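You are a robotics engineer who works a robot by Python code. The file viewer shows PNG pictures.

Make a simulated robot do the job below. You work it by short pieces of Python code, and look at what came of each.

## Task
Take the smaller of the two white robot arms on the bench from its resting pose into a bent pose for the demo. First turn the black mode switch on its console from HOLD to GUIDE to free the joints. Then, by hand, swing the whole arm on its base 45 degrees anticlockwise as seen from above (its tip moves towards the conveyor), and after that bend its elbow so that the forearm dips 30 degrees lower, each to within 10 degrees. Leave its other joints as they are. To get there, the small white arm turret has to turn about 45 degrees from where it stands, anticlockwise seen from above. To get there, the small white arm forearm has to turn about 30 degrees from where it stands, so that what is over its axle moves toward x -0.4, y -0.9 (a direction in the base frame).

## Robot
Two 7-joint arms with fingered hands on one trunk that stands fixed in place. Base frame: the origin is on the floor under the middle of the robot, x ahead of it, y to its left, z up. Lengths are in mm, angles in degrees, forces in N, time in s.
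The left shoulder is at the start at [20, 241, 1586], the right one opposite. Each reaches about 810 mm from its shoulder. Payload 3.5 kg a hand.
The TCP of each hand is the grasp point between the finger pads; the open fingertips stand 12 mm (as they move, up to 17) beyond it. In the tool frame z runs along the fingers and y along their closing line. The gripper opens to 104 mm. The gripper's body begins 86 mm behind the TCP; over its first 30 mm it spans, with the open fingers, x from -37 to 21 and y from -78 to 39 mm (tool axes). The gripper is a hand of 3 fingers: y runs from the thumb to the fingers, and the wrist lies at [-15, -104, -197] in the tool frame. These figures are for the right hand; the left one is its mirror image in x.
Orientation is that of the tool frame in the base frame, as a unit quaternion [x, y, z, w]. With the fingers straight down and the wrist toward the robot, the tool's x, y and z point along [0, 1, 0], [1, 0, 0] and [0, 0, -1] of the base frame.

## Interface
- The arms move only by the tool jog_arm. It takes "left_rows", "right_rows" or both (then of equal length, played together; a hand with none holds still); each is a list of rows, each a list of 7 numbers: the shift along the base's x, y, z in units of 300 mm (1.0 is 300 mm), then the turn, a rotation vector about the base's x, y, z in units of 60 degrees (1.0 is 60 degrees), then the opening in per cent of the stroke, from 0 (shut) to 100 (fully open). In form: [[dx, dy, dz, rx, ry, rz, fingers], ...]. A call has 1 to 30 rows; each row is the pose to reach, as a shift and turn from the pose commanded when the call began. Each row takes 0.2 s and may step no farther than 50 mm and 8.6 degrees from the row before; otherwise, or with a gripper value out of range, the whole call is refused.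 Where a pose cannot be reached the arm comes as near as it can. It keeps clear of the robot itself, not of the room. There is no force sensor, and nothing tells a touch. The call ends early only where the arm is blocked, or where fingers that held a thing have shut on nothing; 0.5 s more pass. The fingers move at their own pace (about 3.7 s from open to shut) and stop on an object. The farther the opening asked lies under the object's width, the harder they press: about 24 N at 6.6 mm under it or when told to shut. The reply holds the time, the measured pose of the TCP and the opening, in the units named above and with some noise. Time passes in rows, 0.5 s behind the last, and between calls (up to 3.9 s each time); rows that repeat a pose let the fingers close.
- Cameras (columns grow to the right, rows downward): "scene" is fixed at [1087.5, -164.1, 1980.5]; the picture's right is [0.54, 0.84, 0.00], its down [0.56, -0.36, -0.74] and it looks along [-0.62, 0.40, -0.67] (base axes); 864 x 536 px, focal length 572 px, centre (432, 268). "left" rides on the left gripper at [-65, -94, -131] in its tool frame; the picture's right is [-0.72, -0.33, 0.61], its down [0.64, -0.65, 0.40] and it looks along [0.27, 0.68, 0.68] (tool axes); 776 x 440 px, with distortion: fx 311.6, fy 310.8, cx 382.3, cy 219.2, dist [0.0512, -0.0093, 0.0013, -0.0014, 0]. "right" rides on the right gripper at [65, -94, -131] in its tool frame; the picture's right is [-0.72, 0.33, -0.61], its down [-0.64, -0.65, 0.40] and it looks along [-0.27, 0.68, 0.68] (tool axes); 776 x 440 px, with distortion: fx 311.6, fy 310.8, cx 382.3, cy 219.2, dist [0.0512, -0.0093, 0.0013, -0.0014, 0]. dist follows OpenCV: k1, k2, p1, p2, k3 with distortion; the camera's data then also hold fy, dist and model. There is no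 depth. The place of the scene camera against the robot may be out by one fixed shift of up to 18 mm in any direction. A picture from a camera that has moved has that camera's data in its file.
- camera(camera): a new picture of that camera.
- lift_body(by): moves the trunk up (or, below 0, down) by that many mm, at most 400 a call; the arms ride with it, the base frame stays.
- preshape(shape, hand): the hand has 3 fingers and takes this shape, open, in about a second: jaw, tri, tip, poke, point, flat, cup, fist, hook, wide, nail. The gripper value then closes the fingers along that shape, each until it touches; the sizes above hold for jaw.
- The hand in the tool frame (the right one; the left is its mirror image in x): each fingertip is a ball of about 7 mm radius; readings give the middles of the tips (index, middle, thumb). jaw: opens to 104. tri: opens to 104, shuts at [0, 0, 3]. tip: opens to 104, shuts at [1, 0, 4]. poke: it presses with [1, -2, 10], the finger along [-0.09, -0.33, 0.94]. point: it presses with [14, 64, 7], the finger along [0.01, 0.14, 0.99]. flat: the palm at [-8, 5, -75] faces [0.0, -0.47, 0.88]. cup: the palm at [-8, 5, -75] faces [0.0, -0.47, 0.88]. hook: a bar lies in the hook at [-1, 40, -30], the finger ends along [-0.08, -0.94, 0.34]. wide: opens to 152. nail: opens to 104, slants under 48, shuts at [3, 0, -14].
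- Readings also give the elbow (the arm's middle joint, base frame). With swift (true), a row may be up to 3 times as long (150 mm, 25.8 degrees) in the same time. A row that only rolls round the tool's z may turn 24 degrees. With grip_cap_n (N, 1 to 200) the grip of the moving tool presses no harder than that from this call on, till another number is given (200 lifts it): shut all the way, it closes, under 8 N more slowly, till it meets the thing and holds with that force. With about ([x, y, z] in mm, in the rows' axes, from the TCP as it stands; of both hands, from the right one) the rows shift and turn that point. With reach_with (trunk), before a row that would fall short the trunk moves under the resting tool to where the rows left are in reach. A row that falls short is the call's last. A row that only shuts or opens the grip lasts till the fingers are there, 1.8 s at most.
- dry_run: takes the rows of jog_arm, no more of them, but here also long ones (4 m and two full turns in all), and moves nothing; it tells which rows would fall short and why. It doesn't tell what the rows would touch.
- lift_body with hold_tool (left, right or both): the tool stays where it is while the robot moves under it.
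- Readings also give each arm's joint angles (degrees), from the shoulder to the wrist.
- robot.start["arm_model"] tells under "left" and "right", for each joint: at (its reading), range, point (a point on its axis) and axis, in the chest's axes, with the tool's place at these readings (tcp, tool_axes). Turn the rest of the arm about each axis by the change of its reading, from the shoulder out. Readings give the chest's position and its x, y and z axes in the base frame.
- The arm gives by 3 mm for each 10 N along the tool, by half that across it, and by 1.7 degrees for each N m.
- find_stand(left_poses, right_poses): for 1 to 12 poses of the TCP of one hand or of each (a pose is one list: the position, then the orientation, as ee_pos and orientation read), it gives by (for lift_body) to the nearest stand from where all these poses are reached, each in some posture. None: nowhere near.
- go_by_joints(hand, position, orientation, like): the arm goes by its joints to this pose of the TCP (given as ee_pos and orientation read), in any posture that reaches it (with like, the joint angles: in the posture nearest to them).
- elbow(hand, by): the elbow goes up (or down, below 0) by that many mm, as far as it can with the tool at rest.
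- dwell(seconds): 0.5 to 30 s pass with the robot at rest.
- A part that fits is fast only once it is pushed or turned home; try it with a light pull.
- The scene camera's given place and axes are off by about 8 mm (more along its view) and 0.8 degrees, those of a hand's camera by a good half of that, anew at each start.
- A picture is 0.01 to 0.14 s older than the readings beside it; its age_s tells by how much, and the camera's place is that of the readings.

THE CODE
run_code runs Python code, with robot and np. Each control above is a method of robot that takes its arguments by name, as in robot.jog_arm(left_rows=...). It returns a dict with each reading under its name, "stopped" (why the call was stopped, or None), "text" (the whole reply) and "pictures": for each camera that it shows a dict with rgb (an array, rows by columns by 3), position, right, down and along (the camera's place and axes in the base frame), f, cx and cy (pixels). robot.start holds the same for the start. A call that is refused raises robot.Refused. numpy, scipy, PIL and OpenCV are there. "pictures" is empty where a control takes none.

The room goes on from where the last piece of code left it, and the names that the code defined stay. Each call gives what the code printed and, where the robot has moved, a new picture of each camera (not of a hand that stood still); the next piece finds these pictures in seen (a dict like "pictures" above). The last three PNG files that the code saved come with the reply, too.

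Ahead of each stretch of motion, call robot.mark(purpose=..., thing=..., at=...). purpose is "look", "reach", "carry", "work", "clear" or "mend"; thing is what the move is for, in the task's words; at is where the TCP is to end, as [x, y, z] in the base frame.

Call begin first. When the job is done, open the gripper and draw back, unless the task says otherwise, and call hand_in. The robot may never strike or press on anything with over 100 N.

Request:
begin()

```text
The code runs in /workdir/runs/start0.
time: 0.0
left_ee_pos: [437.8, 289.4, 1657.0]
left_orientation: [0.706, 0.708, 0.0, -0.001]
left_opening: 103.6
left_shape: jaw
left_fingertips: [[-6.3, 57.9, 3.5], [10.8, 59.0, 3.4], [0.0, -58.9, 1.9]]
left_joint angles: [-19.9, 130.3, 48.9, 100.2, 108.6, -72.8, 40.2]
left_elbow: [109.9, 454.6, 1778.9]
right_ee_pos: [335.6, -89.7, 1679.6]
right_orientation: [0.707, 0.707, 0.0, 0.0]
right_opening: 103.5
right_shape: jaw
right_fingertips: [[6.1, 57.7, 3.0], [-11.1, 59.1, 4.5], [0.1, -59.5, 1.6]]
right_joint angles: [142.3, 30.9, -87.7, 109.1, -74.3, 95.1, -100.8]
right_elbow: [187.4, -373.2, 1801.9]
trunk travel left (down, up): [-680.0, 74.0]
chest position: [0.5, 0.2, 1586.5]
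chest axes: [[1.0, 0.0, -0.0013], [0.0, 1.0, 0.0], [0.0013, 0.0, 1.0]]
at 0 s; pictures: scene, right, left
```

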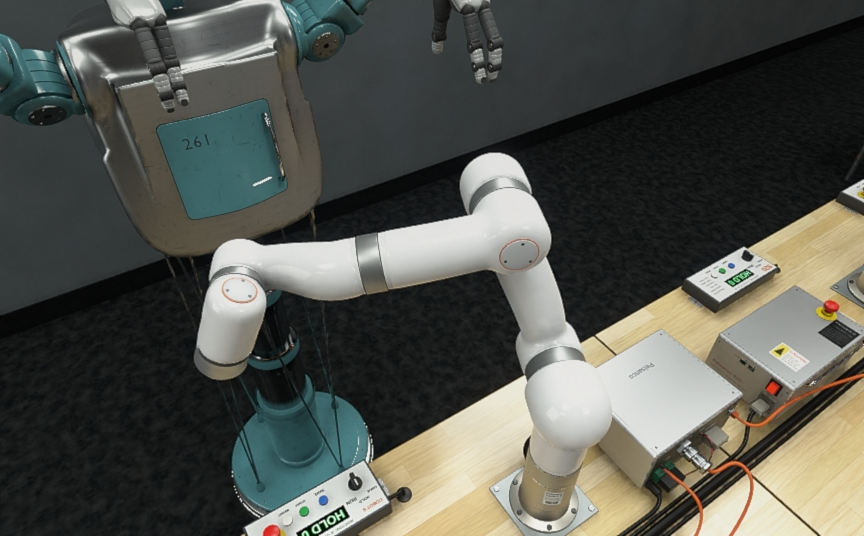

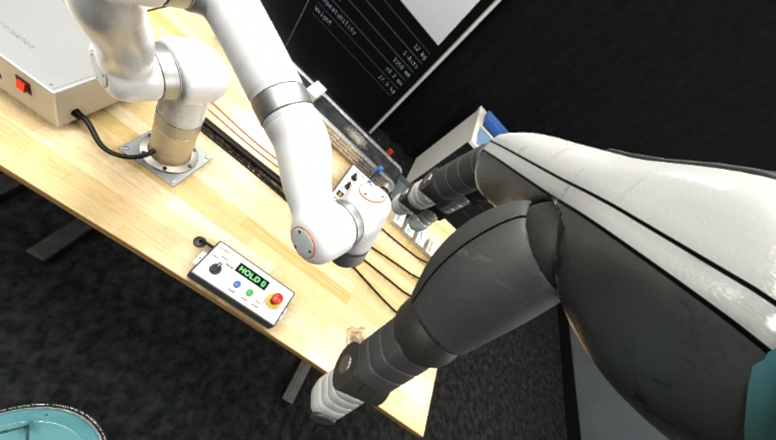

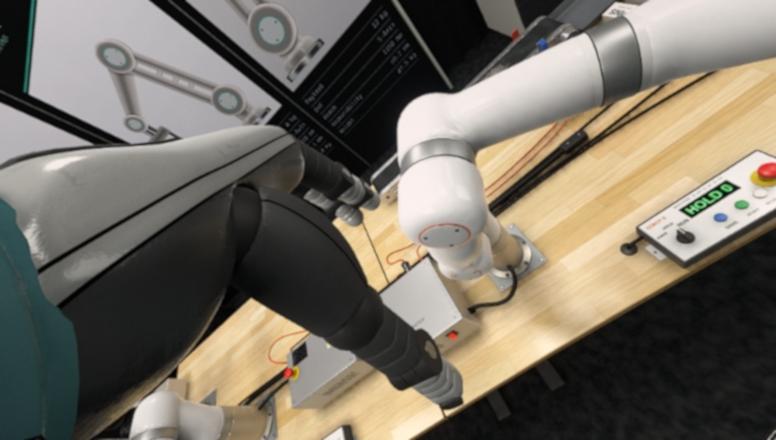

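```python
import cv2, json
from PIL import Image
st=robot.start
print(st.keys())
for k,v in st['pictures'].items():
    print(k,{a:(b if a!='rgb' else b.shape) for a,b in v.items()})
print(json.dumps(st['arm_model'],default=str))
P0=st['pictures']
def crop(p,box,s,name):
    im=Image.fromarray(p['rgb'].astype(np.uint8)).crop(box)
    im=im.resize((int(im.width*s),int(im.height*s)),Image.LANCZOS); im.save(name)
crop(P0['scene'],(220,430,440,536),5,'a.png')
crop(P0['right'],(170,220,320,340),7,'b.png')
crop(P0['left'],(600,130,776,290),6,'c.png')
```

```text
dict_keys(['stopped', 'text', 'time', 'left_ee_pos', 'left_orientation', 'left_opening', 'left_shape', 'left_fingertips', 'left_joint angles', 'left_elbow', 'right_ee_pos', 'right_orientation', 'right_opening', 'right_shape', 'right_fingertips', 'right_joint angles', 'right_elbow', 'trunk travel left (down, up)', 'chest position', 'chest axes', 'pictures', 'arm_model'])
scene {'position': array([1087.5, -164.1, 1980.5]), 'right': array([0.5438, 0.8392, 0.    ]), 'down': array([ 0.5623, -0.3643, -0.7424]), 'along': array([-0.623 ,  0.4037, -0.67  ]), 'f': 572.3, 'cx': 432.0, 'cy': 268.0, 'age_s': 0.037, 'rgb': (536, 864, 3)}
right {'position': array([ 239.7,  -24.7, 1810.7]), 'right': array([ 0.3242, -0.7201,  0.6135]), 'down': array([-0.6535, -0.6394, -0.4051]), 'along': array([ 0.6839, -0.2696, -0.6778]), 'f': 311.6, 'cx': 382.3, 'cy': 219.2, 'fy': 310.8, 'dist': array([ 0.0512, -0.0093,  0.0013, -0.0014,  0.    ]), 'model': 'radial', 'age_s': 0.043, 'rgb': (440, 776, 3)}
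left {'position': array([ 343.6,  223.2, 1788.2]), 'right': array([-0.3258, -0.7192, -0.6137]), 'down': array([-0.653 ,  0.6406, -0.4039]), 'along': array([ 0.6837,  0.2692, -0.6784]), 'f': 311.6, 'cx': 382.3, 'cy': 219.2, 'fy': 310.8, 'dist': array([ 0.0512, -0.0093,  0.0013, -0.0014,  0.    ]), 'model': 'radial', 'age_s': 0.04, 'rgb': (440, 776, 3)}
{"left": {"at": [-19.9, 130.34, 48.93, 100.19, 108.6, -72.76, 40.18], "range": [[-66.0, 170.0], [-23.0, 147.0], [-147.0, 147.0], [2.0, 144.0], [-164.0, 164.0], [-115.0, 115.0], [-172.0, 172.0]], "point": [[20.0, 173.5, 0.0], [20.0, 240.5, 0.0], [39.9, 309.5, 55.1], [109.8, 456.4, 192.7], [188.0, 420.6, 229.7], [332.2, 304.2, 268.3], [365.3, 304.2, 224.5]], "axis": [[0.0, -1.0, 0.0], [0.9403, 0.0, -0.3403], [-0.2203, -0.7622, -0.6087], [0.5385, 0.4253, -0.7274], [-0.7615, 0.6152, -0.2041], [-0.5136, -0.7648, -0.3889], [-0.6033, -0.0004, 0.7975]], "slides": [false, false, false, false, false, false, false], "tcp": [437.0, 289.1, 71.3], "tool_axes": [[-0.0011, 1.0, -0.0004], [1.0, 0.0011, 0.0019], [0.0019, -0.0004, -1.0]]}, "right": {"at": [142.26, 30.88, -87.71, 109.12, -74.32, 95.14, -100.79], "range": [[-66.0, 170.0], [-23.0, 147.0], [-147.0, 147.0], [2.0, 144.0], [-164.0, 164.0], [-115.0, 115.0], [-172.0, 172.0]], "point": [[20.0, -173.5, 0.0], [20.0, -240.5, 0.0], [67.5, -287.0, 61.4], [186.5, -370.7, 217.1], [211.9, -289.4, 255.9], [229.8, -104.2, 290.8], [263.0, -104.2, 246.9]], "axis": [[0.0, -1.0, 0.0], [0.7908, 0.0, -0.612], [0.5252, -0.5133, 0.6787], [-0.8027, -0.0342, 0.5953], [0.0948, 0.9783, 0.184], [-0.7838, 0.1873, -0.5922], [0.6028, 0.0001, -0.7979]], "slides": [false, false, false, false, false, false, false], "tcp": [334.5, -89.1, 93.6], "tool_axes": [[0.0001, 1.0, 0.0002], [1.0, -0.0001, 0.0013], [0.0013, 0.0002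, -1.0]]}}
at 0 s; pictures: a.png, b.png, c.png
```

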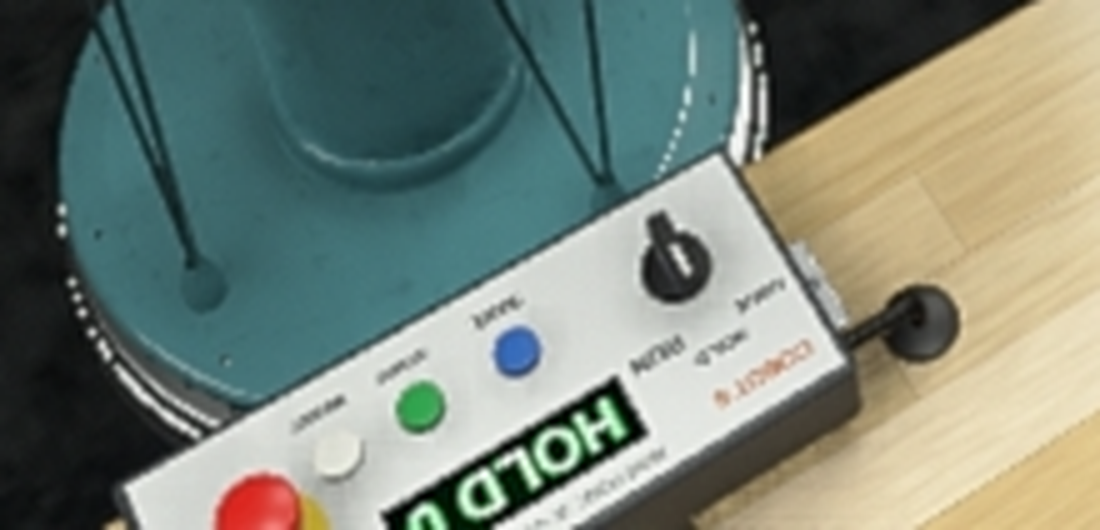

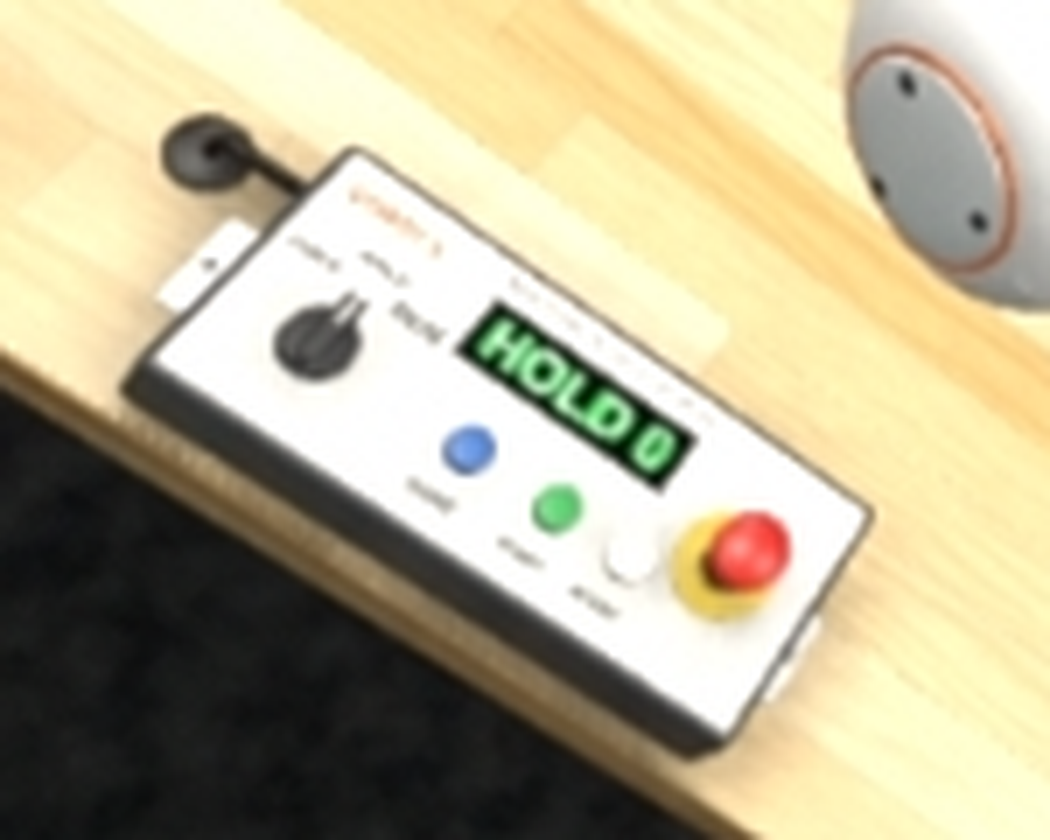

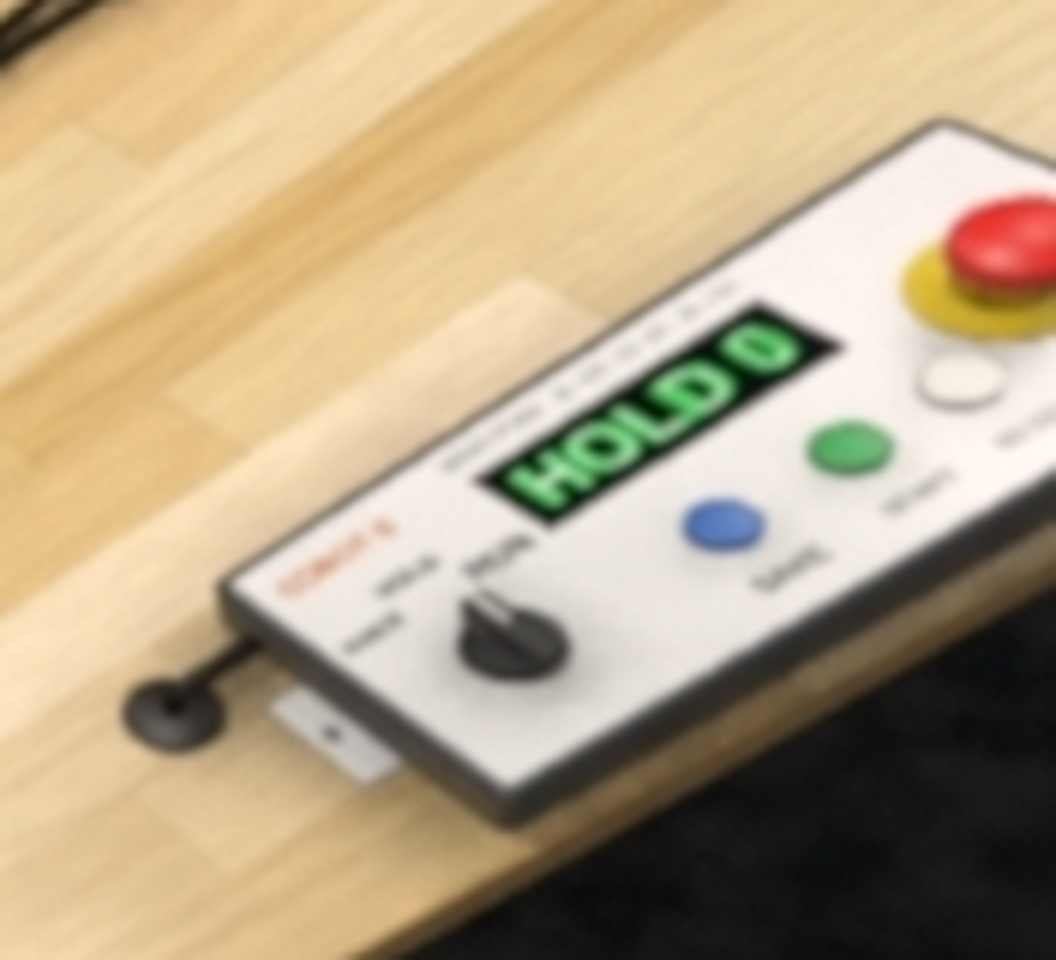

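```python
from scipy.spatial.transform import Rotation as Rot
def Kd(p):
    K=np.array([[p['f'],0,p['cx']],[0,p.get('fy',p['f']),p['cy']],[0,0,1.]])
    return K,np.array(p.get('dist',np.zeros(5)),float)
def Rc(p): return np.array([p['right'],p['down'],p['along']]).T
def ray(p,uv):
    K,d=Kd(p)
    n=cv2.undistortPoints(np.array([[uv]],float),K,d)[0,0]
    v=Rc(p)@np.array([n[0],n[1],1]); return np.array(p['position'],float),v/np.linalg.norm(v)
def proj(p,X):
    K,d=Kd(p); X=np.atleast_2d(np.array(X,float))
    Xc=(X-p['position'])@Rc(p)
    return cv2.projectPoints(Xc,np.zeros(3),np.zeros(3),K,d)[0][:,0]
def tri(obs):
    A=np.zeros((3,3));b=np.zeros(3)
    for p,uv in obs:
        o,v=ray(p,uv);M=np.eye(3)-np.outer(v,v);A+=M;b+=M@o
    X=np.linalg.solve(A,b)
    return X.round(1),[np.round(proj(p,X)[0]-uv,1).tolist() for p,uv in obs]
def onz(p,uv,z):
    o,v=ray(p,uv);return o+v*(z-o[2])/v[2]
S,Rr,L=P0['scene'],P0['right'],P0['left']
s=lambda x,y:(S,(220+x/5-.5,430+y/5-.5))
r=lambda x,y:(Rr,(170+x/7-.5,220+y/7-.5))
l=lambda x,y:(L,(600+x/6-.5,130+y/6-.5))
print('blue',tri([s(517,350),r(470,449),l(724,522)]))
print('green',tri([s(420,405),r(558,507),l(851,445)]))
print('white',tri([s(337,453),l(962,377)]))
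print('knob base',tri([s(676,267),r(317,343),l(513,645)]))
print('c near left',tri([s(722,153),r(152,358),l(510,790)]))
print('c far left',tri([s(843,348),r(356,152),l(230,585)]))
print('c near right',tri([s(124,490),r(725,737)]))
print('c far right',tri([r(868,513),l(942,123)]))
print('grommet',tri([s(922,322),r(207,152),l(174,714)]))
crop(S,(170,130,640,536),2.6,'a.png')
crop(Rr,(40,0,440,290),3,'b.png')
crop(L,(370,0,776,330),3,'c.png')
```

```text
blue (array([563.9, -74.2, 971.2]), [[-6.2, 1.1], [-1.6, -1.7], [-4.2, 0.9]])
green (array([ 563.8, -111.7,  971.9]), [[-6.2, 0.9], [-1.6, -1.5], [-4.4, 0.9]])
white (array([ 564.5, -140. ,  974.3]), [[-4.6, -0.4], [-6.8, 1.5]])
knob base (array([565.9, -10.4, 968.3]), [[-5.8, 1.2], [-1.6, -1.6], [-3.9, 0.7]])
c near left (array([532.2,  25.7, 965.1]), [[-5.9, 1.2], [-1.8, -1.5], [-4.7, 0.4]])
c far left (array([629.1,  25.9, 971.5]), [[-5.6, 1.5], [-1.8, -1.5], [-3.1, 0.3]])
c near right (array([ 532.7, -209.9,  963.2]), [[-5.3, 1.5], [-2.5, -2.3]])
c far right (array([ 630.4, -217.3,  965.7]), [[-0.4, 0.3], [-0.4, -0.6]])
grommet (array([616.6,  64.6, 928.3]), [[-5.6, 1.3], [-1.3, -1.3], [-3.7, 0.5]])
at 0 s; pictures: a.png, b.png, c.png
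```

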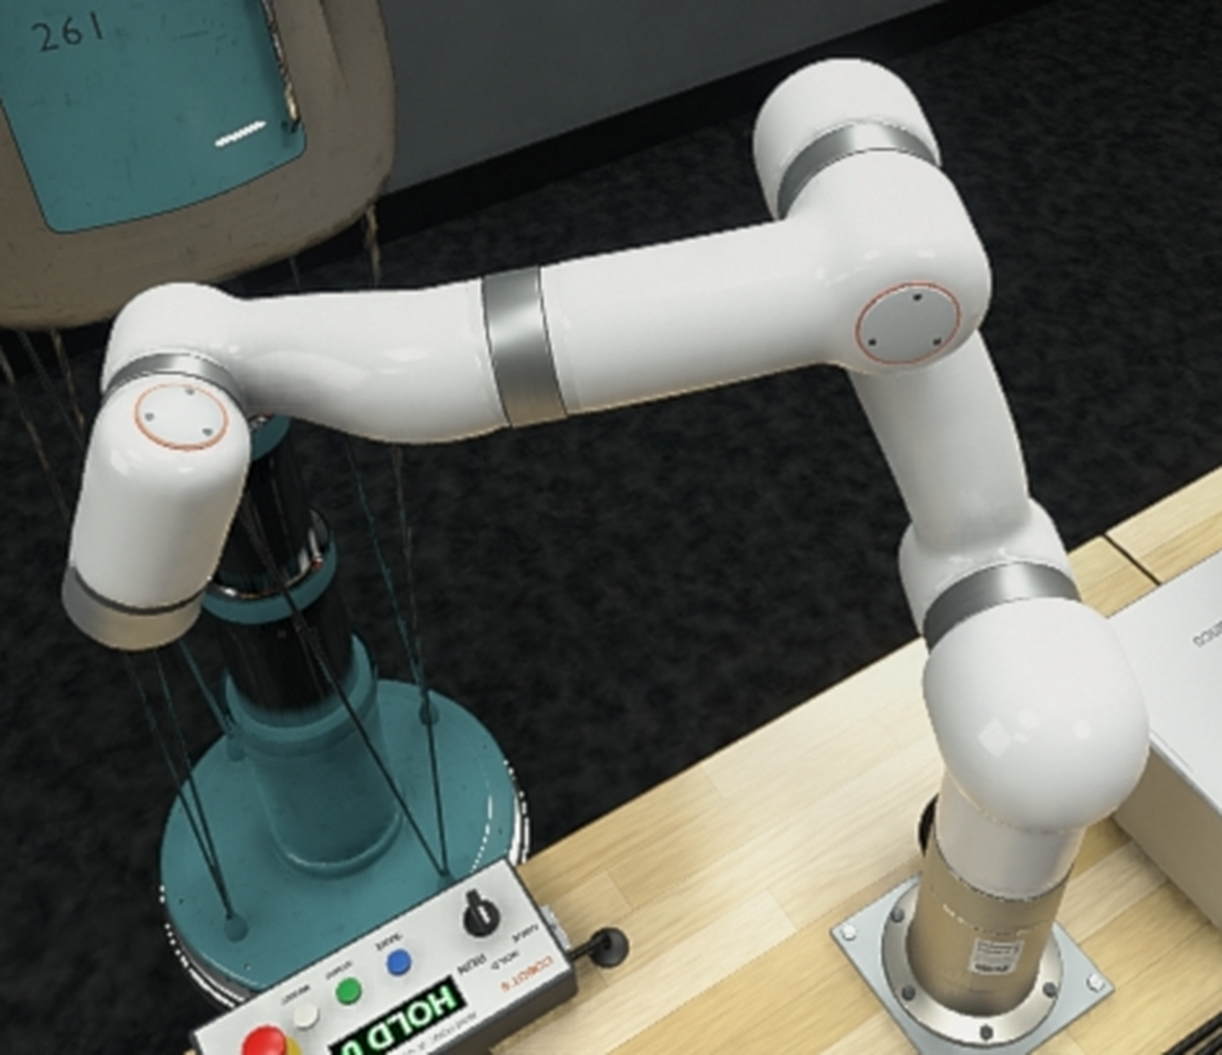

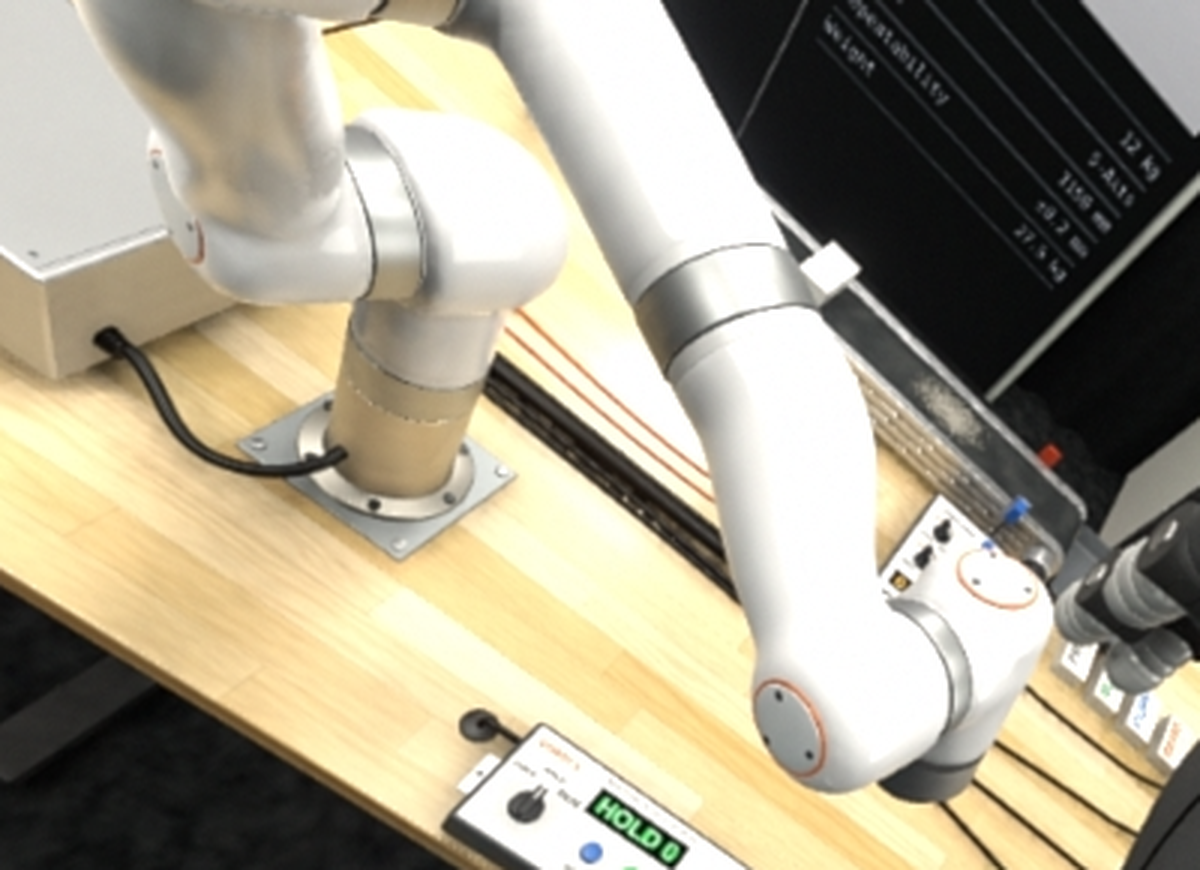

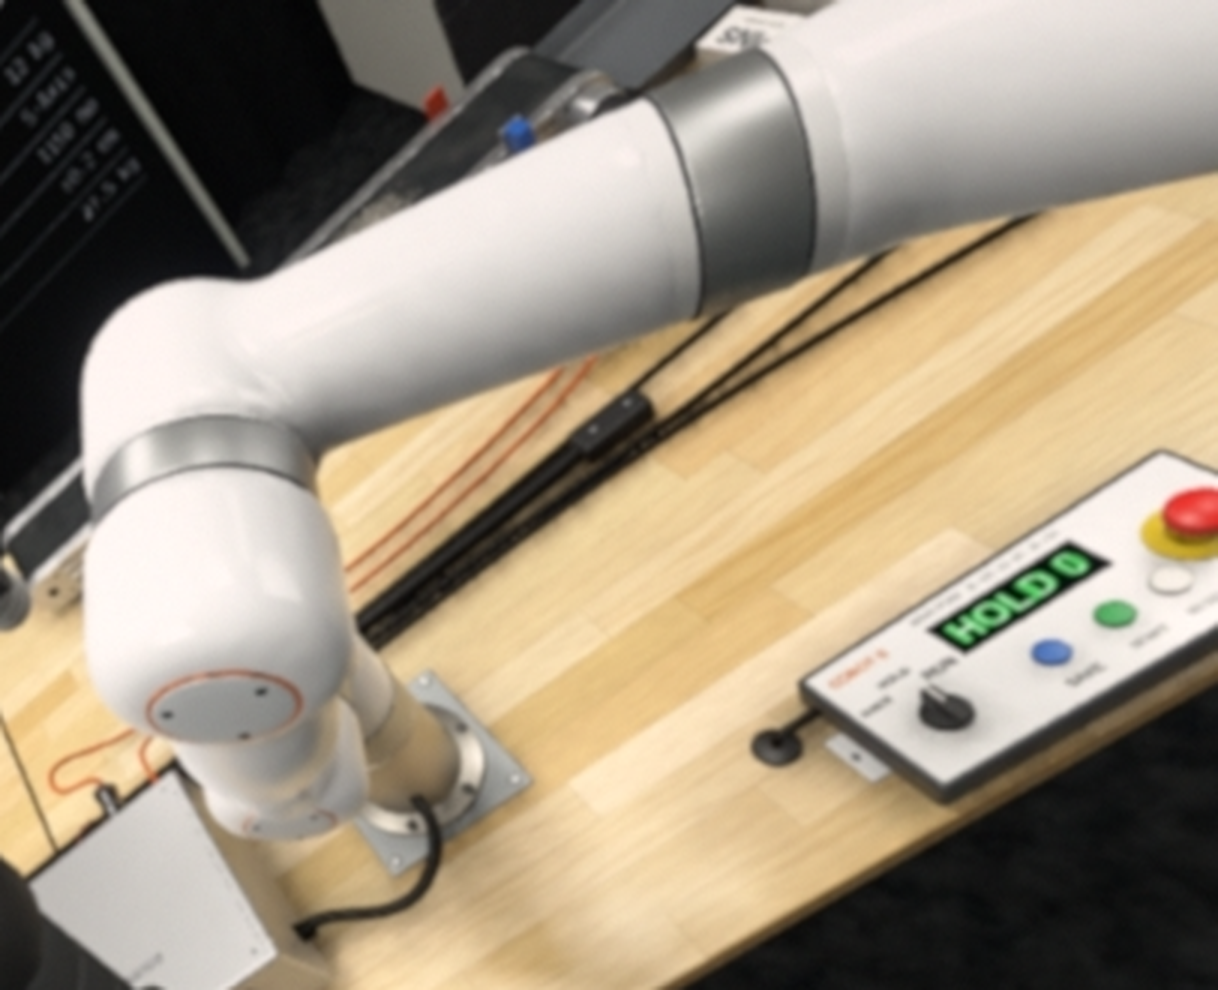

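```python
from PIL import ImageDraw
def tiles(items,name,size=480,cols=3):
    rows=(len(items)+cols-1)//cols
    W=Image.new('RGB',(size*cols,size*rows))
    for i,(p,(cx,cy),h) in enumerate(items):
        im=Image.fromarray(p['rgb'].astype(np.uint8)).crop((cx-h,cy-h,cx+h,cy+h)).resize((size,size),Image.BICUBIC)
        d=ImageDraw.Draw(im); sc=size/(2*h)
        stp=10 if h<=60 else 20
        for u in range((cx-h)//stp*stp+stp,cx+h,stp):
            x=(u-(cx-h)+.5)*sc; d.line([x,0,x,8],fill='red'); d.text((x+2,8),str(u),fill='red')
            for v in range((cy-h)//stp*stp+stp,cy+h,stp):
                y=(v-(cy-h)+.5)*sc; d.ellipse([x-1,y-1,x+1,y+1],fill='cyan')
        for v in range((cy-h)//stp*stp+stp,cy+h,stp):
            y=(v-(cy-h)+.5)*sc; d.line([0,y,8,y],fill='red'); d.text((10,y-5),str(v),fill='red')
        W.paste(im,((i%cols)*size,(i//cols)*size))
    W.save(name)
    def f(x,y):
        i=int(y//size)*cols+int(x//size); p,(cx,cy),h=items[i]; sc=size/(2*h)
        return (p,(cx-h+(x%size)/sc-.5,cy-h+(y%size)/sc-.5))
    return f
fa=tiles([(S,(543,490),60),(Rr,(166,160),50),(L,(515,258),40),(S,(238,290),30),(Rr,(372,192),30),(Rr,(304,242),30)],'a.png')
fb=tiles([(S,(519,254),30),(L,(445,236),35),(L,(466,272),30),(S,(172,90),30),(S,(465,55),45),(Rr,(100,68),30)],'b.png')
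```

```text
at 0 s; pictures: a.png, b.png
```

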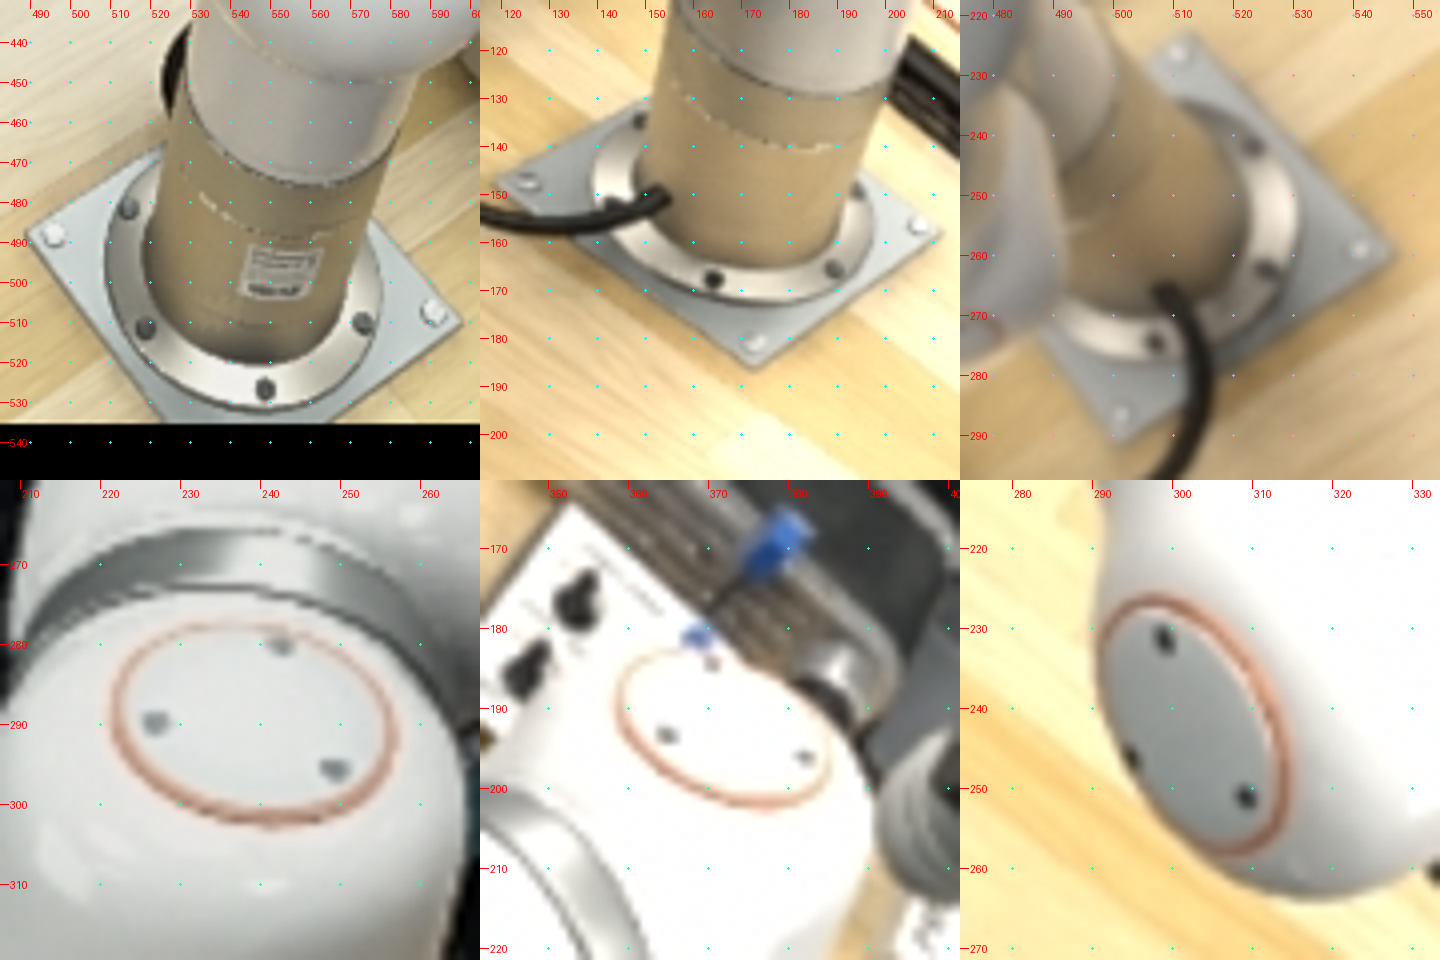

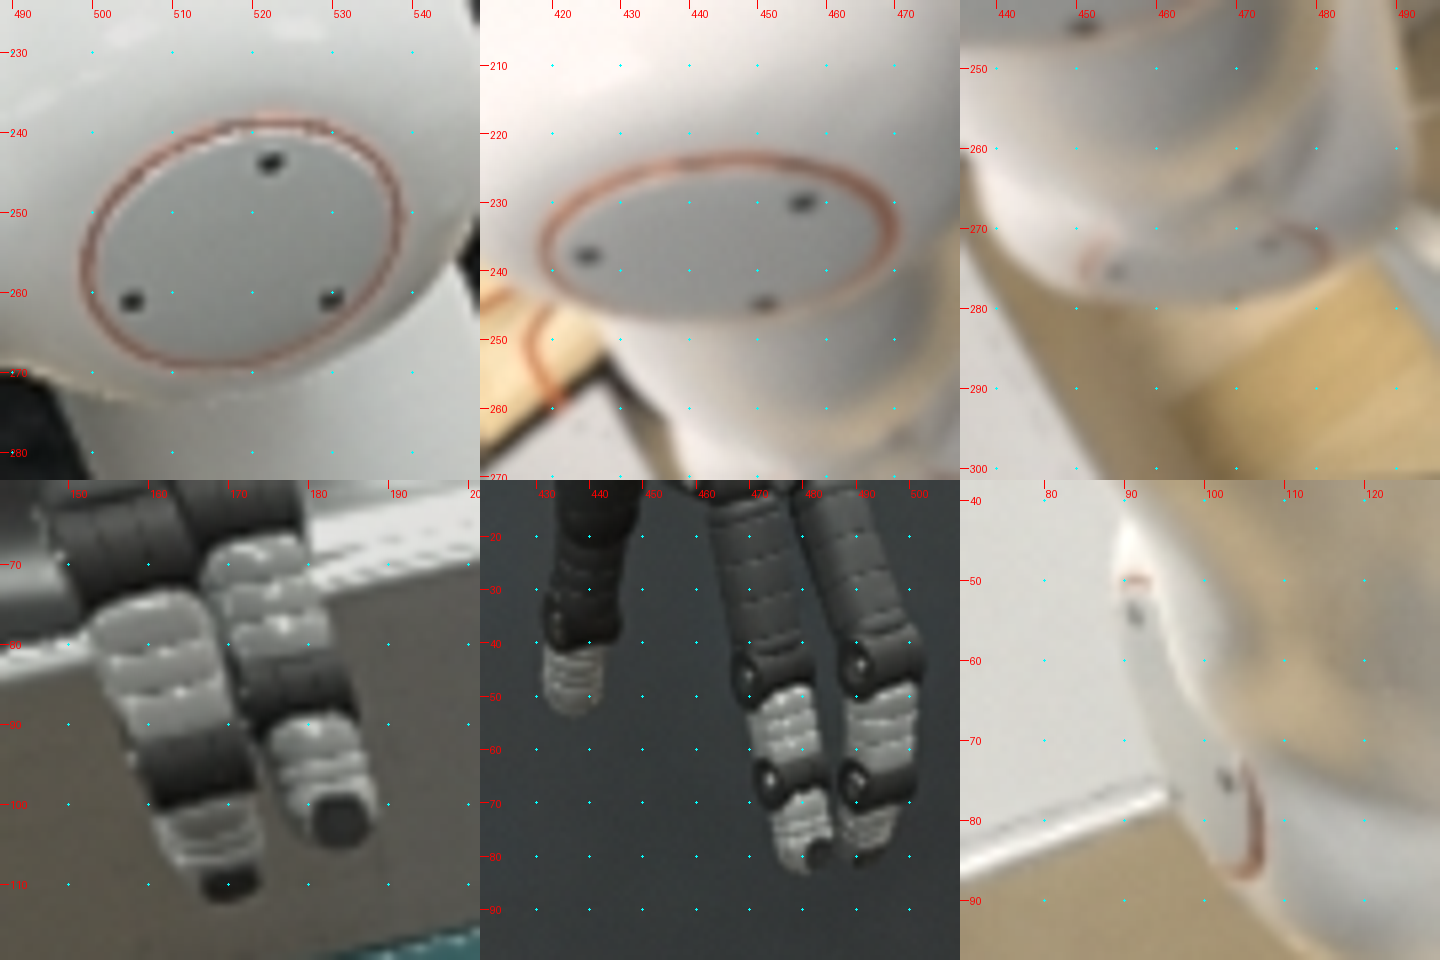

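```python
from scipy.optimize import least_squares
S['name']='scene';Rr['name']='right';L['name']='left'
pts={
'blue':[s(517,350),r(470,449),l(724,522)],
'green':[s(420,405),r(558,507),l(851,445)],
'white':[s(337,453),l(962,377)],
'knob':[s(676,267),r(317,343),l(513,645)],
'cnl':[s(722,153),r(152,358),l(510,790)],
'cfl':[s(843,348),r(356,152),l(230,585)],
'cnr':[s(124,490),r(725,737)],
'cfr':[r(868,513),l(942,123)],
'grom':[s(922,322),r(207,152),l(174,714)],
'bnr':[fa(54,235),fa(757,343),fa(1361,250)],
'bfr':[fa(919,224),fa(1184,52)],
'bnl':[fa(529,182),fa(1121,415)],
'f1':[fa(128,208),fa(713,279),fa(1266,270)],
'f2':[fa(146,328),fa(835,268),fa(1254,147)],
'w1':[fa(281,645),fa(667,735)],
'w2':[fa(155,722),fa(805,757)],
'w3':[fa(334,769),fa(712,664)],
}
def tipw(st,h,i): return np.array(st[h+'_ee_pos'])+Rot.from_quat(st[h+'_orientation']).apply(st[h+'_fingertips'][i])
for h in('left','right'):
    for i in range(3): print(h,i,proj(S,tipw(st,h,i)),proj(P0[h],tipw(st,h,i)))
known=[(tipw(st,'left',2),fb(573,686)),(tipw(st,'left',0),fb(803,843)),(tipw(st,'left',1),fb(866,838)),(tipw(st,'right',1),fb(213,850)),(tipw(st,'right',0),fb(329,800))]
names=['scene','right','left']
def corr(p,c):
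    c=c[p['name']]
    R=Rc(p); R2=R@Rot.from_rotvec(np.radians(c[3:])).as_matrix()
    q=dict(p); q['position']=np.array(p['position'])+R@c[:3]; q['right'],q['down'],q['along']=R2.T
    return q
def BA(pts,known,extra=None):
    keys=list(pts)
    x0=np.concatenate([np.zeros(18)]+[tri(pts[k])[0] for k in keys])
    def res(x):
        c={n:x[6*i:6*i+6] for i,n in enumerate(names)}
        X={k:x[18+3*j:21+3*j] for j,k in enumerate(keys)}
        o=[c['scene']/[11,11,13,.6,.6,.6],c['right']/[3,3,4,.35,.35,.35],c['left']/[3,3,4,.35,.35,.35]]
        cache={}
        def g(p):
            if id(p) not in cache: cache[id(p)]=corr(p,c)
            return cache[id(p)]
        for k in keys:
            for p,uv in pts[k]: o.append((proj(g(p),X[k])[0]-uv)/.5)
        for Xk,(p,uv) in known: o.append((proj(g(p),Xk)[0]-uv)/1.5)
        if extra: o.append(extra(X))
        return np.concatenate(o)
    so=least_squares(res,x0); x=so.x
    cov=np.linalg.inv(so.jac.T@so.jac); sd=np.sqrt(np.diag(cov))
    print('cost',so.cost)
    C={n:x[6*i:6*i+6] for i,n in enumerate(names)}
    for n in C: print(n,C[n].round(2))
    X={k:x[18+3*j:21+3*j] for j,k in enumerate(keys)}
    for j,k in enumerate(keys): print(k,X[k].round(1),sd[18+3*j:21+3*j].round(1),[np.round(proj(corr(p,C),X[k])[0]-uv,1).tolist() for p,uv in pts[k]])
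    return C,X
ex=lambda X:np.array([X['bnr'][2]-X['bfr'][2],X['bnr'][2]-X['bnl'][2],X['f1'][2]-X['f2'][2],X['cnl'][2]-X['cnr'][2],X['cfl'][2]-X['cfr'][2]])/.5
C,X=BA(pts,known,ex)
```

```text
left 0 [[471.93238909  79.64583471]] [[367.51333384 209.7884434 ]]
left 1 [[482.64126987  76.91174843]] [[349.56482781 224.67350942]]
left 2 [[428.67230804  49.19613055]] [[436.44605082 393.89771889]]
right 0 [[166.69149332 101.89074661]] [[396.92109669 206.88704797]]
right 1 [[152.13697415 107.24368757]] [[413.48799482 222.47387325]]
right 2 [[138.41381484  67.36470491]] [[327.35840349 390.09345763]]
cost 7.437783737063173
scene [ -7.21   4.34 -13.24  -0.12  -0.37  -0.08]
right [-1.42 -0.03  3.48 -0.15 -0.03 -0.17]
left [-0.43  0.47  0.37  0.05 -0.06  0.02]
blue [565.3 -82.3 959.3] [3.7 2.4 7.5] [[-0.1, -0.0], [0.1, -0.1], [-0.0, 0.1]]
green [ 565.4 -120.5  959.6] [3.7 2.5 7.5] [[0.1, -0.0], [0.1, 0.1], [-0.0, 0.0]]
white [ 565.6 -152.8  959.7] [3.7 2.6 7.6] [[-0.0, -0.0], [-0.0, 0.0]]
knob [567.1 -17.5 956.9] [3.6 2.4 7.5] [[0.1, 0.0], [0.1, -0.1], [0.1, 0.1]]
cnl [532.7  18.9 953.5] [3.6 2.4 7.6] [[-0.3, 0.1], [-0.2, 0.2], [-0.3, 0.0]]
cfl [630.8  19.6 960.3] [3.7 2.5 7.4] [[0.2, 0.2], [-0.3, -0.2], [0.3, -0.1]]
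cnr [ 533.4 -222.1  953.4] [3.9 3.  7.6] [[-0.1, -0.1], [0.1, -0.2]]
cfr [ 632.  -218.7  960.3] [4.  3.1 7.4] [[-0.3, -0.3], [0.1, -0.2]]
grom [617.9  58.4 916.8] [3.8 2.6 8.1] [[-0.2, -0.0], [0.1, 0.1], [-0.2, 0.2]]
bnr [708.3 213.  924.7] [4.  3.3 8. ] [[0.0, -0.0], [-0.4, 0.0], [0.1, -0.5]]
bfr [835.8 213.  924.7] [4.8 3.5 8. ] [[0.2, 0.4], [-0.4, 0.3]]
bnl [707.8 340.3 924.6] [4.1 4.2 8. ] [[0.0, -0.2], [0.2, 0.0]]
f1 [720.  249.  933.4] [4.  3.5 7.8] [[0.3, -0.2], [0.2, 0.0], [0.3, 0.0]]
f2 [770.8 218.2 933.4] [4.1 3.4 7.8] [[-0.0, 0.0], [0.1, 0.2], [-0.2, 0.1]]
w1 [ 550.5 -100.9 1514.9] [2.6 1.4 2.1] [[-0.0, 0.0], [-0.0, -0.0]]
w2 [ 563.5 -122.7 1521.1] [2.6 1.4 2.1] [[-0.1, 0.0], [-0.1, -0.1]]
w3 [ 576.2 -102.4 1511.2] [2.6 1.4 2.2] [[0.1, -0.0], [0.1, 0.1]]
at 0 s; pictures: none, as the robot has not moved
```

```python
Sc,Rcx,Lc=corr(S,C),corr(Rr,C),corr(L,C)
B=(X['bfr']+X['bnl'])/2; print(B)
def frame(az):
    a=np.radians(az); u=np.array([np.cos(a),np.sin(a),0]); n=np.array([-np.sin(a),np.cos(a),0]); return u,n
Z=np.array([0,0,1.])
o1=[fb(270,162)[1],fb(132,301)[1],fb(331,299)[1]]
o2=[fb(802,203)[1],fb(763,303)[1],fb(587,256)[1]]
def res(x):
    az,eu,ez,l1,l2,r1,r2,p1,p2=x
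    u,n=frame(az); E=np.array([B[0],B[1],ez])+u*eu
    o=[]
    for i in range(3):
        a=np.radians(p1+120*i); o+=list(proj(Sc,E+n*l1+r1*(np.cos(a)*Z+np.sin(a)*u))[0]-o1[i])
        a=np.radians(p2+120*i); o+=list(proj(Lc,E+n*l2+r2*(np.cos(a)*Z+np.sin(a)*u))[0]-o2[i])
    return o
so=least_squares(res,[-115,50,1500,50,-100,20,20,0,45]); print(so.x.round(1),so.cost,np.sqrt(np.diag(np.linalg.inv(so.jac.T@so.jac))).round(1)*.3)
fc=tiles([(S,(370,262),50),(Rr,(282,100),50),(L,(615,62),60),(S,(232,310),80),(Rr,(338,215),60),(S,(505,210),70)],'a.png')
fd=tiles([(L,(445,170),90),(Rr,(165,68),70),(S,(563,385),70),(S,(300,270),60),(Rr,(300,160),60),(S,(430,250),60)],'b.png')
```

```text
[771.81741819 276.66344464 924.68182124]
[-115.1   90.6 1499.9  -56.8 -205.6   19.5   21.    -6.3   66.6] 0.021906049202774953 [ 0.81  6.87 20.19 21.24 12.45  0.81  1.53  0.78  0.72]
at 0 s; pictures: a.png, b.png
```

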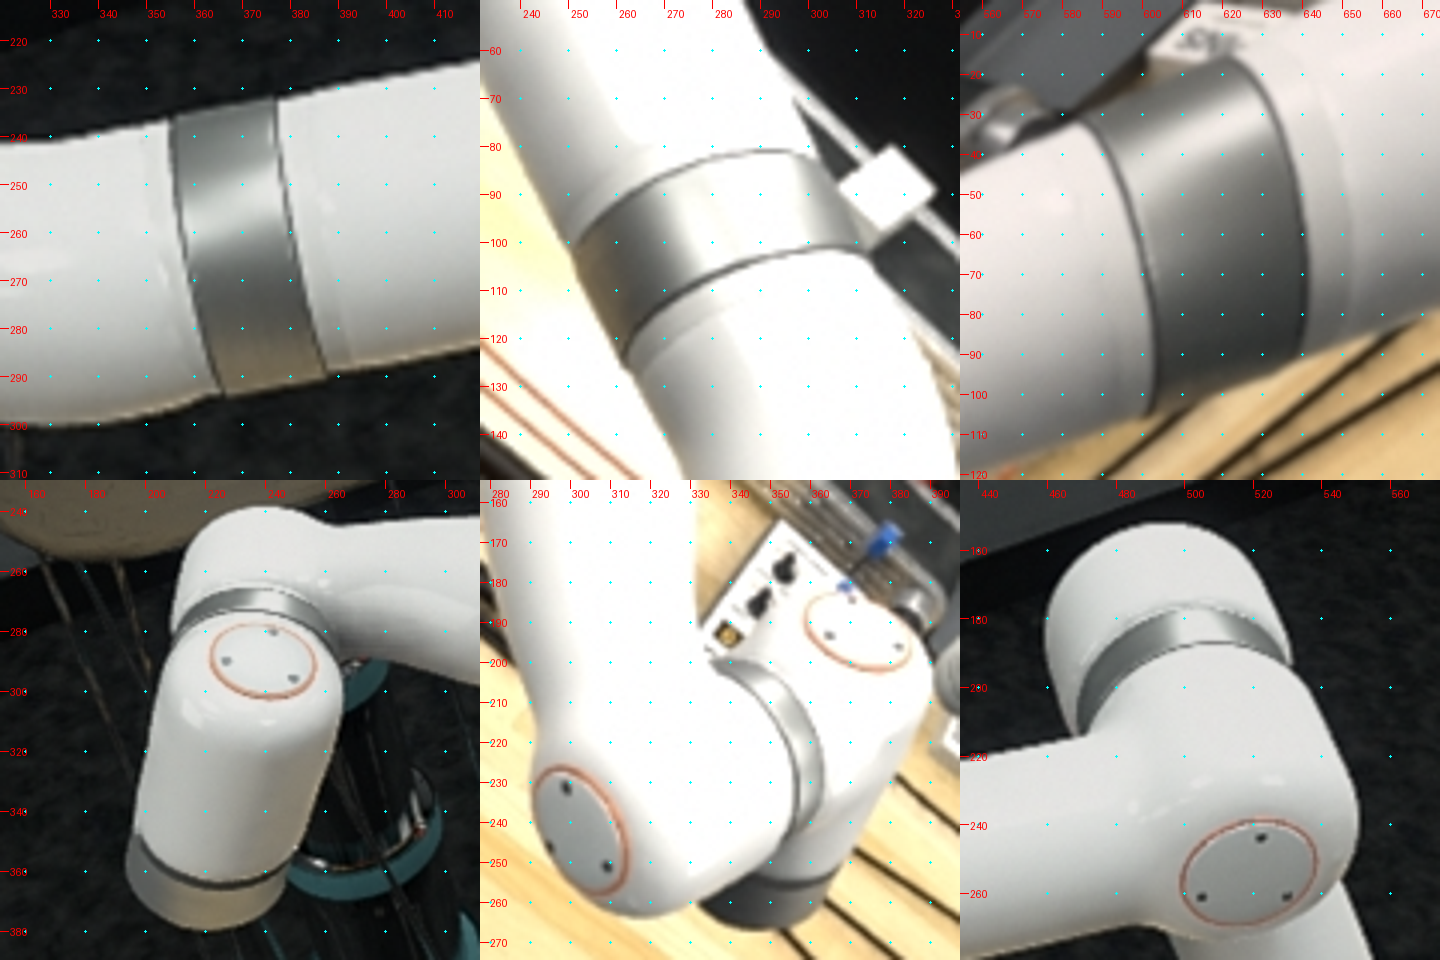

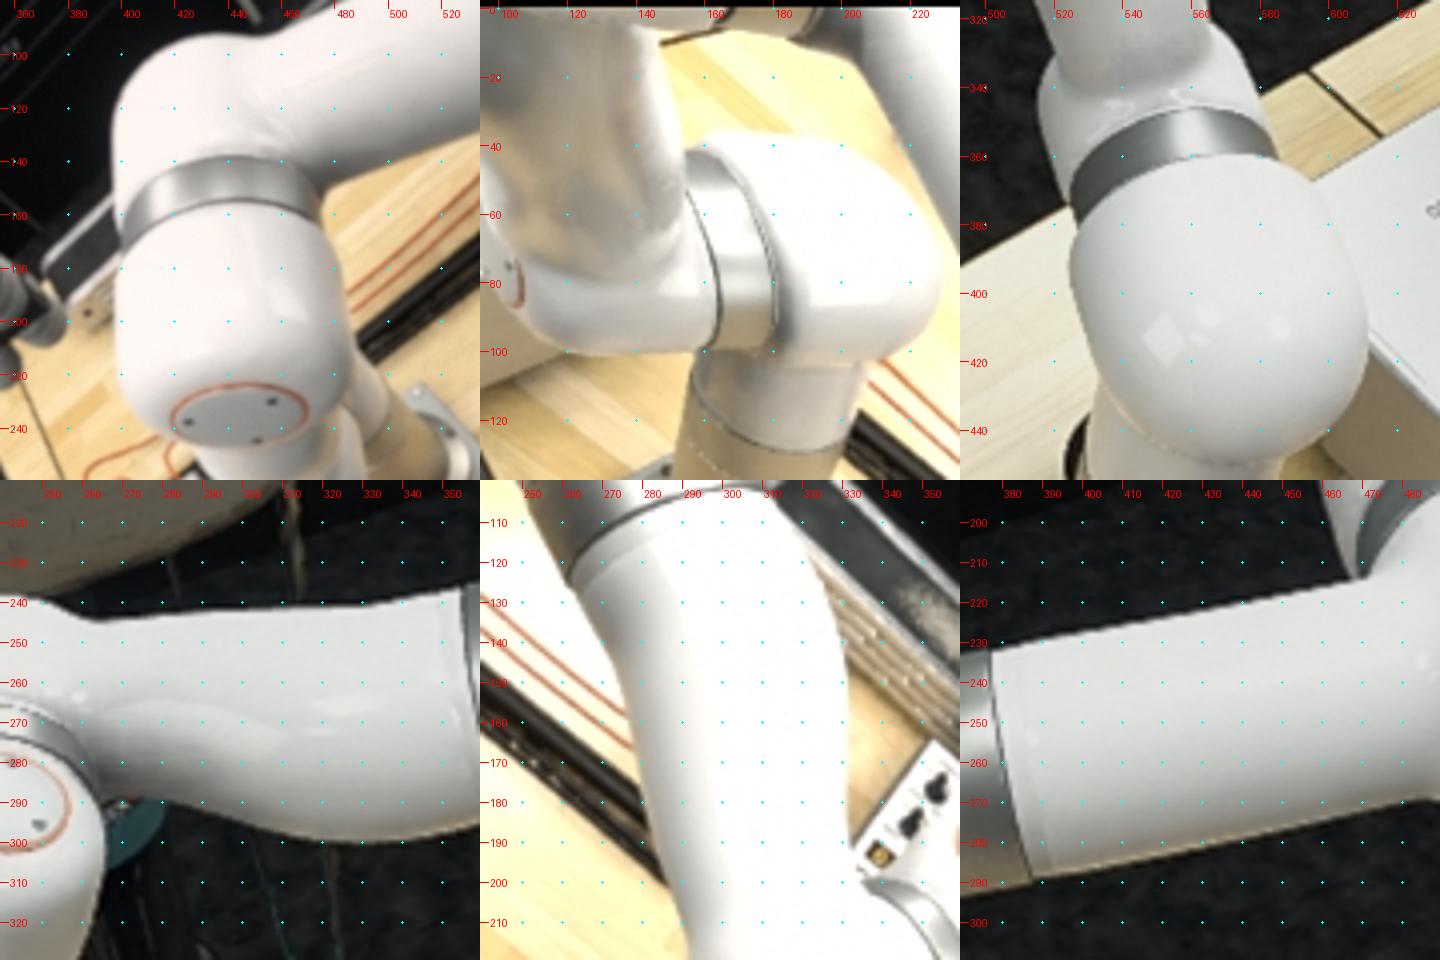

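```python
def circ(c,ax,r,N=360):
    ax=ax/np.linalg.norm(ax); a=np.cross(ax,[0.3,0.1,1.]);a/=np.linalg.norm(a); b=np.cross(ax,a); t=np.linspace(0,2*np.pi,N)
    return c+r*(np.outer(np.cos(t),a)+np.outer(np.sin(t),b))
def dpoly(q,uv):
    a=q[:-1];d=q[1:]-a;t=np.clip(((uv-a)*d).sum(1)/(d*d).sum(1),0,1);e=uv-a-d*t[:,None];i=np.argmin((e*e).sum(1))
    return np.linalg.norm(e[i])*np.sign(d[i,0]*e[i,1]-d[i,1]*e[i,0])
CC={'scene':Sc,'right':Rcx,'left':Lc}
def cres(c,ax,r,obs,cams=None):
    P=circ(c,ax,r,120); o=[];cache={}
    for p,uv in obs:
        if id(p) not in cache: cache[id(p)]=proj(corr(p,C),P)
        o.append(dpoly(cache[id(p)],np.array(uv)))
    return o
fr1=[fc(*a) for a in [(276,102),(281,160),(293,240),(309,310),(326,372),(580,243),(620,205),(680,170),(750,151),(810,157),(1086,119),(1115,170),(1140,250),(1154,340),(1152,405)]]
fr2=[fc(*a) for a in [(169,122),(175,200),(188,280),(205,350),(221,393),(627,355),(660,315),(720,277),(800,249),(860,252),(1228,59),(1265,95),(1292,170),(1307,270),(1301,335)]]
er1=[fc(*a) for a in [(1087,730),(1110,693),(1160,657),(1220,642),(1280,658)]]+[fd(*a) for a in [(123,225),(150,185),(200,160),(250,156),(300,170)]]
er2=[fc(*a) for a in [(1078,705),(1100,657),(1150,618),(1210,606),(1265,627)]]+[fd(*a) for a in [(125,255),(160,220),(210,202),(260,201),(310,218)]]
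sr1=[fd(*a) for a in [(1080,218),(1120,180),(1170,160),(1220,153),(1270,159),(720,160),(755,210),(775,270),(777,320)]]
sr2=[fd(*a) for a in [(1075,180),(1110,138),(1160,111),(1210,107),(1255,125),(690,195),(710,245),(720,300),(712,342)]]
def res(x):
    az,eu,ez,l1,l2,r1,r2,p1,p2, e1,e2,er, fl,pit,s1,s2,fr, sz,sl1,sl2,sr=x
    u,n=frame(az); E=np.array([B[0],B[1],ez])+u*eu
    o=[]
    for i in range(3):
        a=np.radians(p1+120*i); o+=list(2*(proj(Sc,E+n*l1+r1*(np.cos(a)*Z+np.sin(a)*u))[0]-o1[i]))
        a=np.radians(p2+120*i); o+=list(2*(proj(Lc,E+n*l2+r2*(np.cos(a)*Z+np.sin(a)*u))[0]-o2[i]))
    o+=cres(E+n*e1,n,er,er1)+cres(E+n*e2,n,er,er2)
    d=u*np.cos(np.radians(pit))+Z*np.sin(np.radians(pit))
    o+=cres(E+n*fl+d*s1,d,fr,fr1)+cres(E+n*fl+d*s2,d,fr,fr2)
    Sh=np.array([B[0],B[1],sz])
    o+=cres(Sh+n*sl1,n,sr,sr1)+cres(Sh+n*sl2,n,sr,sr2)
    return o
nm='az,eu,ez,l1,l2,r1,r2,p1,p2,e1,e2,er,fl,pit,s1,s2,fr,sz,sl1,sl2,sr'.split(',')
so=least_squares(res,[-115,90,1450,-90,-220,20,20,-6,66,-130,-150,42,-100,0,180,210,35,1200,-50,-75,50]); 
sd=np.sqrt(np.diag(np.linalg.inv(so.jac.T@so.jac)))*.5
print(so.cost); print({k:(round(v,1),round(e,1)) for k,v,e in zip(nm,so.x,sd)}); print(np.round(so.fun,1))
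```

```text
21.903541513397386
{'az': (np.float64(-114.4), np.float64(0.1)), 'eu': (np.float64(98.3), np.float64(0.3)), 'ez': (np.float64(1521.6), np.float64(0.5)), 'l1': (np.float64(-33.9), np.float64(0.6)), 'l2': (np.float64(-218.9), np.float64(0.4)), 'r1': (np.float64(18.7), np.float64(0.2)), 'r2': (np.float64(19.4), np.float64(0.2)), 'p1': (np.float64(-6.5), np.float64(0.6)), 'p2': (np.float64(66.8), np.float64(0.6)), 'e1': (np.float64(-119.9), np.float64(0.4)), 'e2': (np.float64(-143.5), np.float64(0.4)), 'er': (np.float64(43.6), np.float64(0.4)), 'fl': (np.float64(-74.7), np.float64(0.5)), 'pit': (np.float64(-7.0), np.float64(0.2)), 's1': (np.float64(170.1), np.float64(0.3)), 's2': (np.float64(197.6), np.float64(0.3)), 'fr': (np.float64(39.0), np.float64(0.4)), 'sz': (np.float64(1233.7), np.float64(0.7)), 'sl1': (np.float64(-49.0), np.float64(0.4)), 'sl2': (np.float64(-75.7), np.float64(0.4)), 'sr': (np.float64(49.5), np.float64(0.5))}
[ 0.1 -0.2  0.  -0.4  0.2  0.1 -0.1  0.3 -0.1  0.   0.3  0.1  0.2 -0.7
 -0.9  0.2  1.5  1.2  1.3  0.4 -0.1 -1.8 -1.  -0.9  0.   0.8  1.   0.2
  0.3  0.1  0.2 -0.9 -0.1  1.3  0.9  1.  -0.1  0.6  0.   0.2  0.  -1.
 -1.7 -0.9 -0.5  0.2  0.9  1.2  0.8  0.4  0.4  0.1 -0.3 -0.3 -0.1  0.2
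 -0.9  0.5 -1.1 -0.7 -0.2  0.8  2.2  0.8 -0.3 -0.6  1.  -0.3 -0.5 -0.7
 -0.6 -1.3 -1.1  0.2 -0.2 -0.8  0.3  0.5  0.7  0.6]
at 0 s; pictures: none, as the robot has not moved
```

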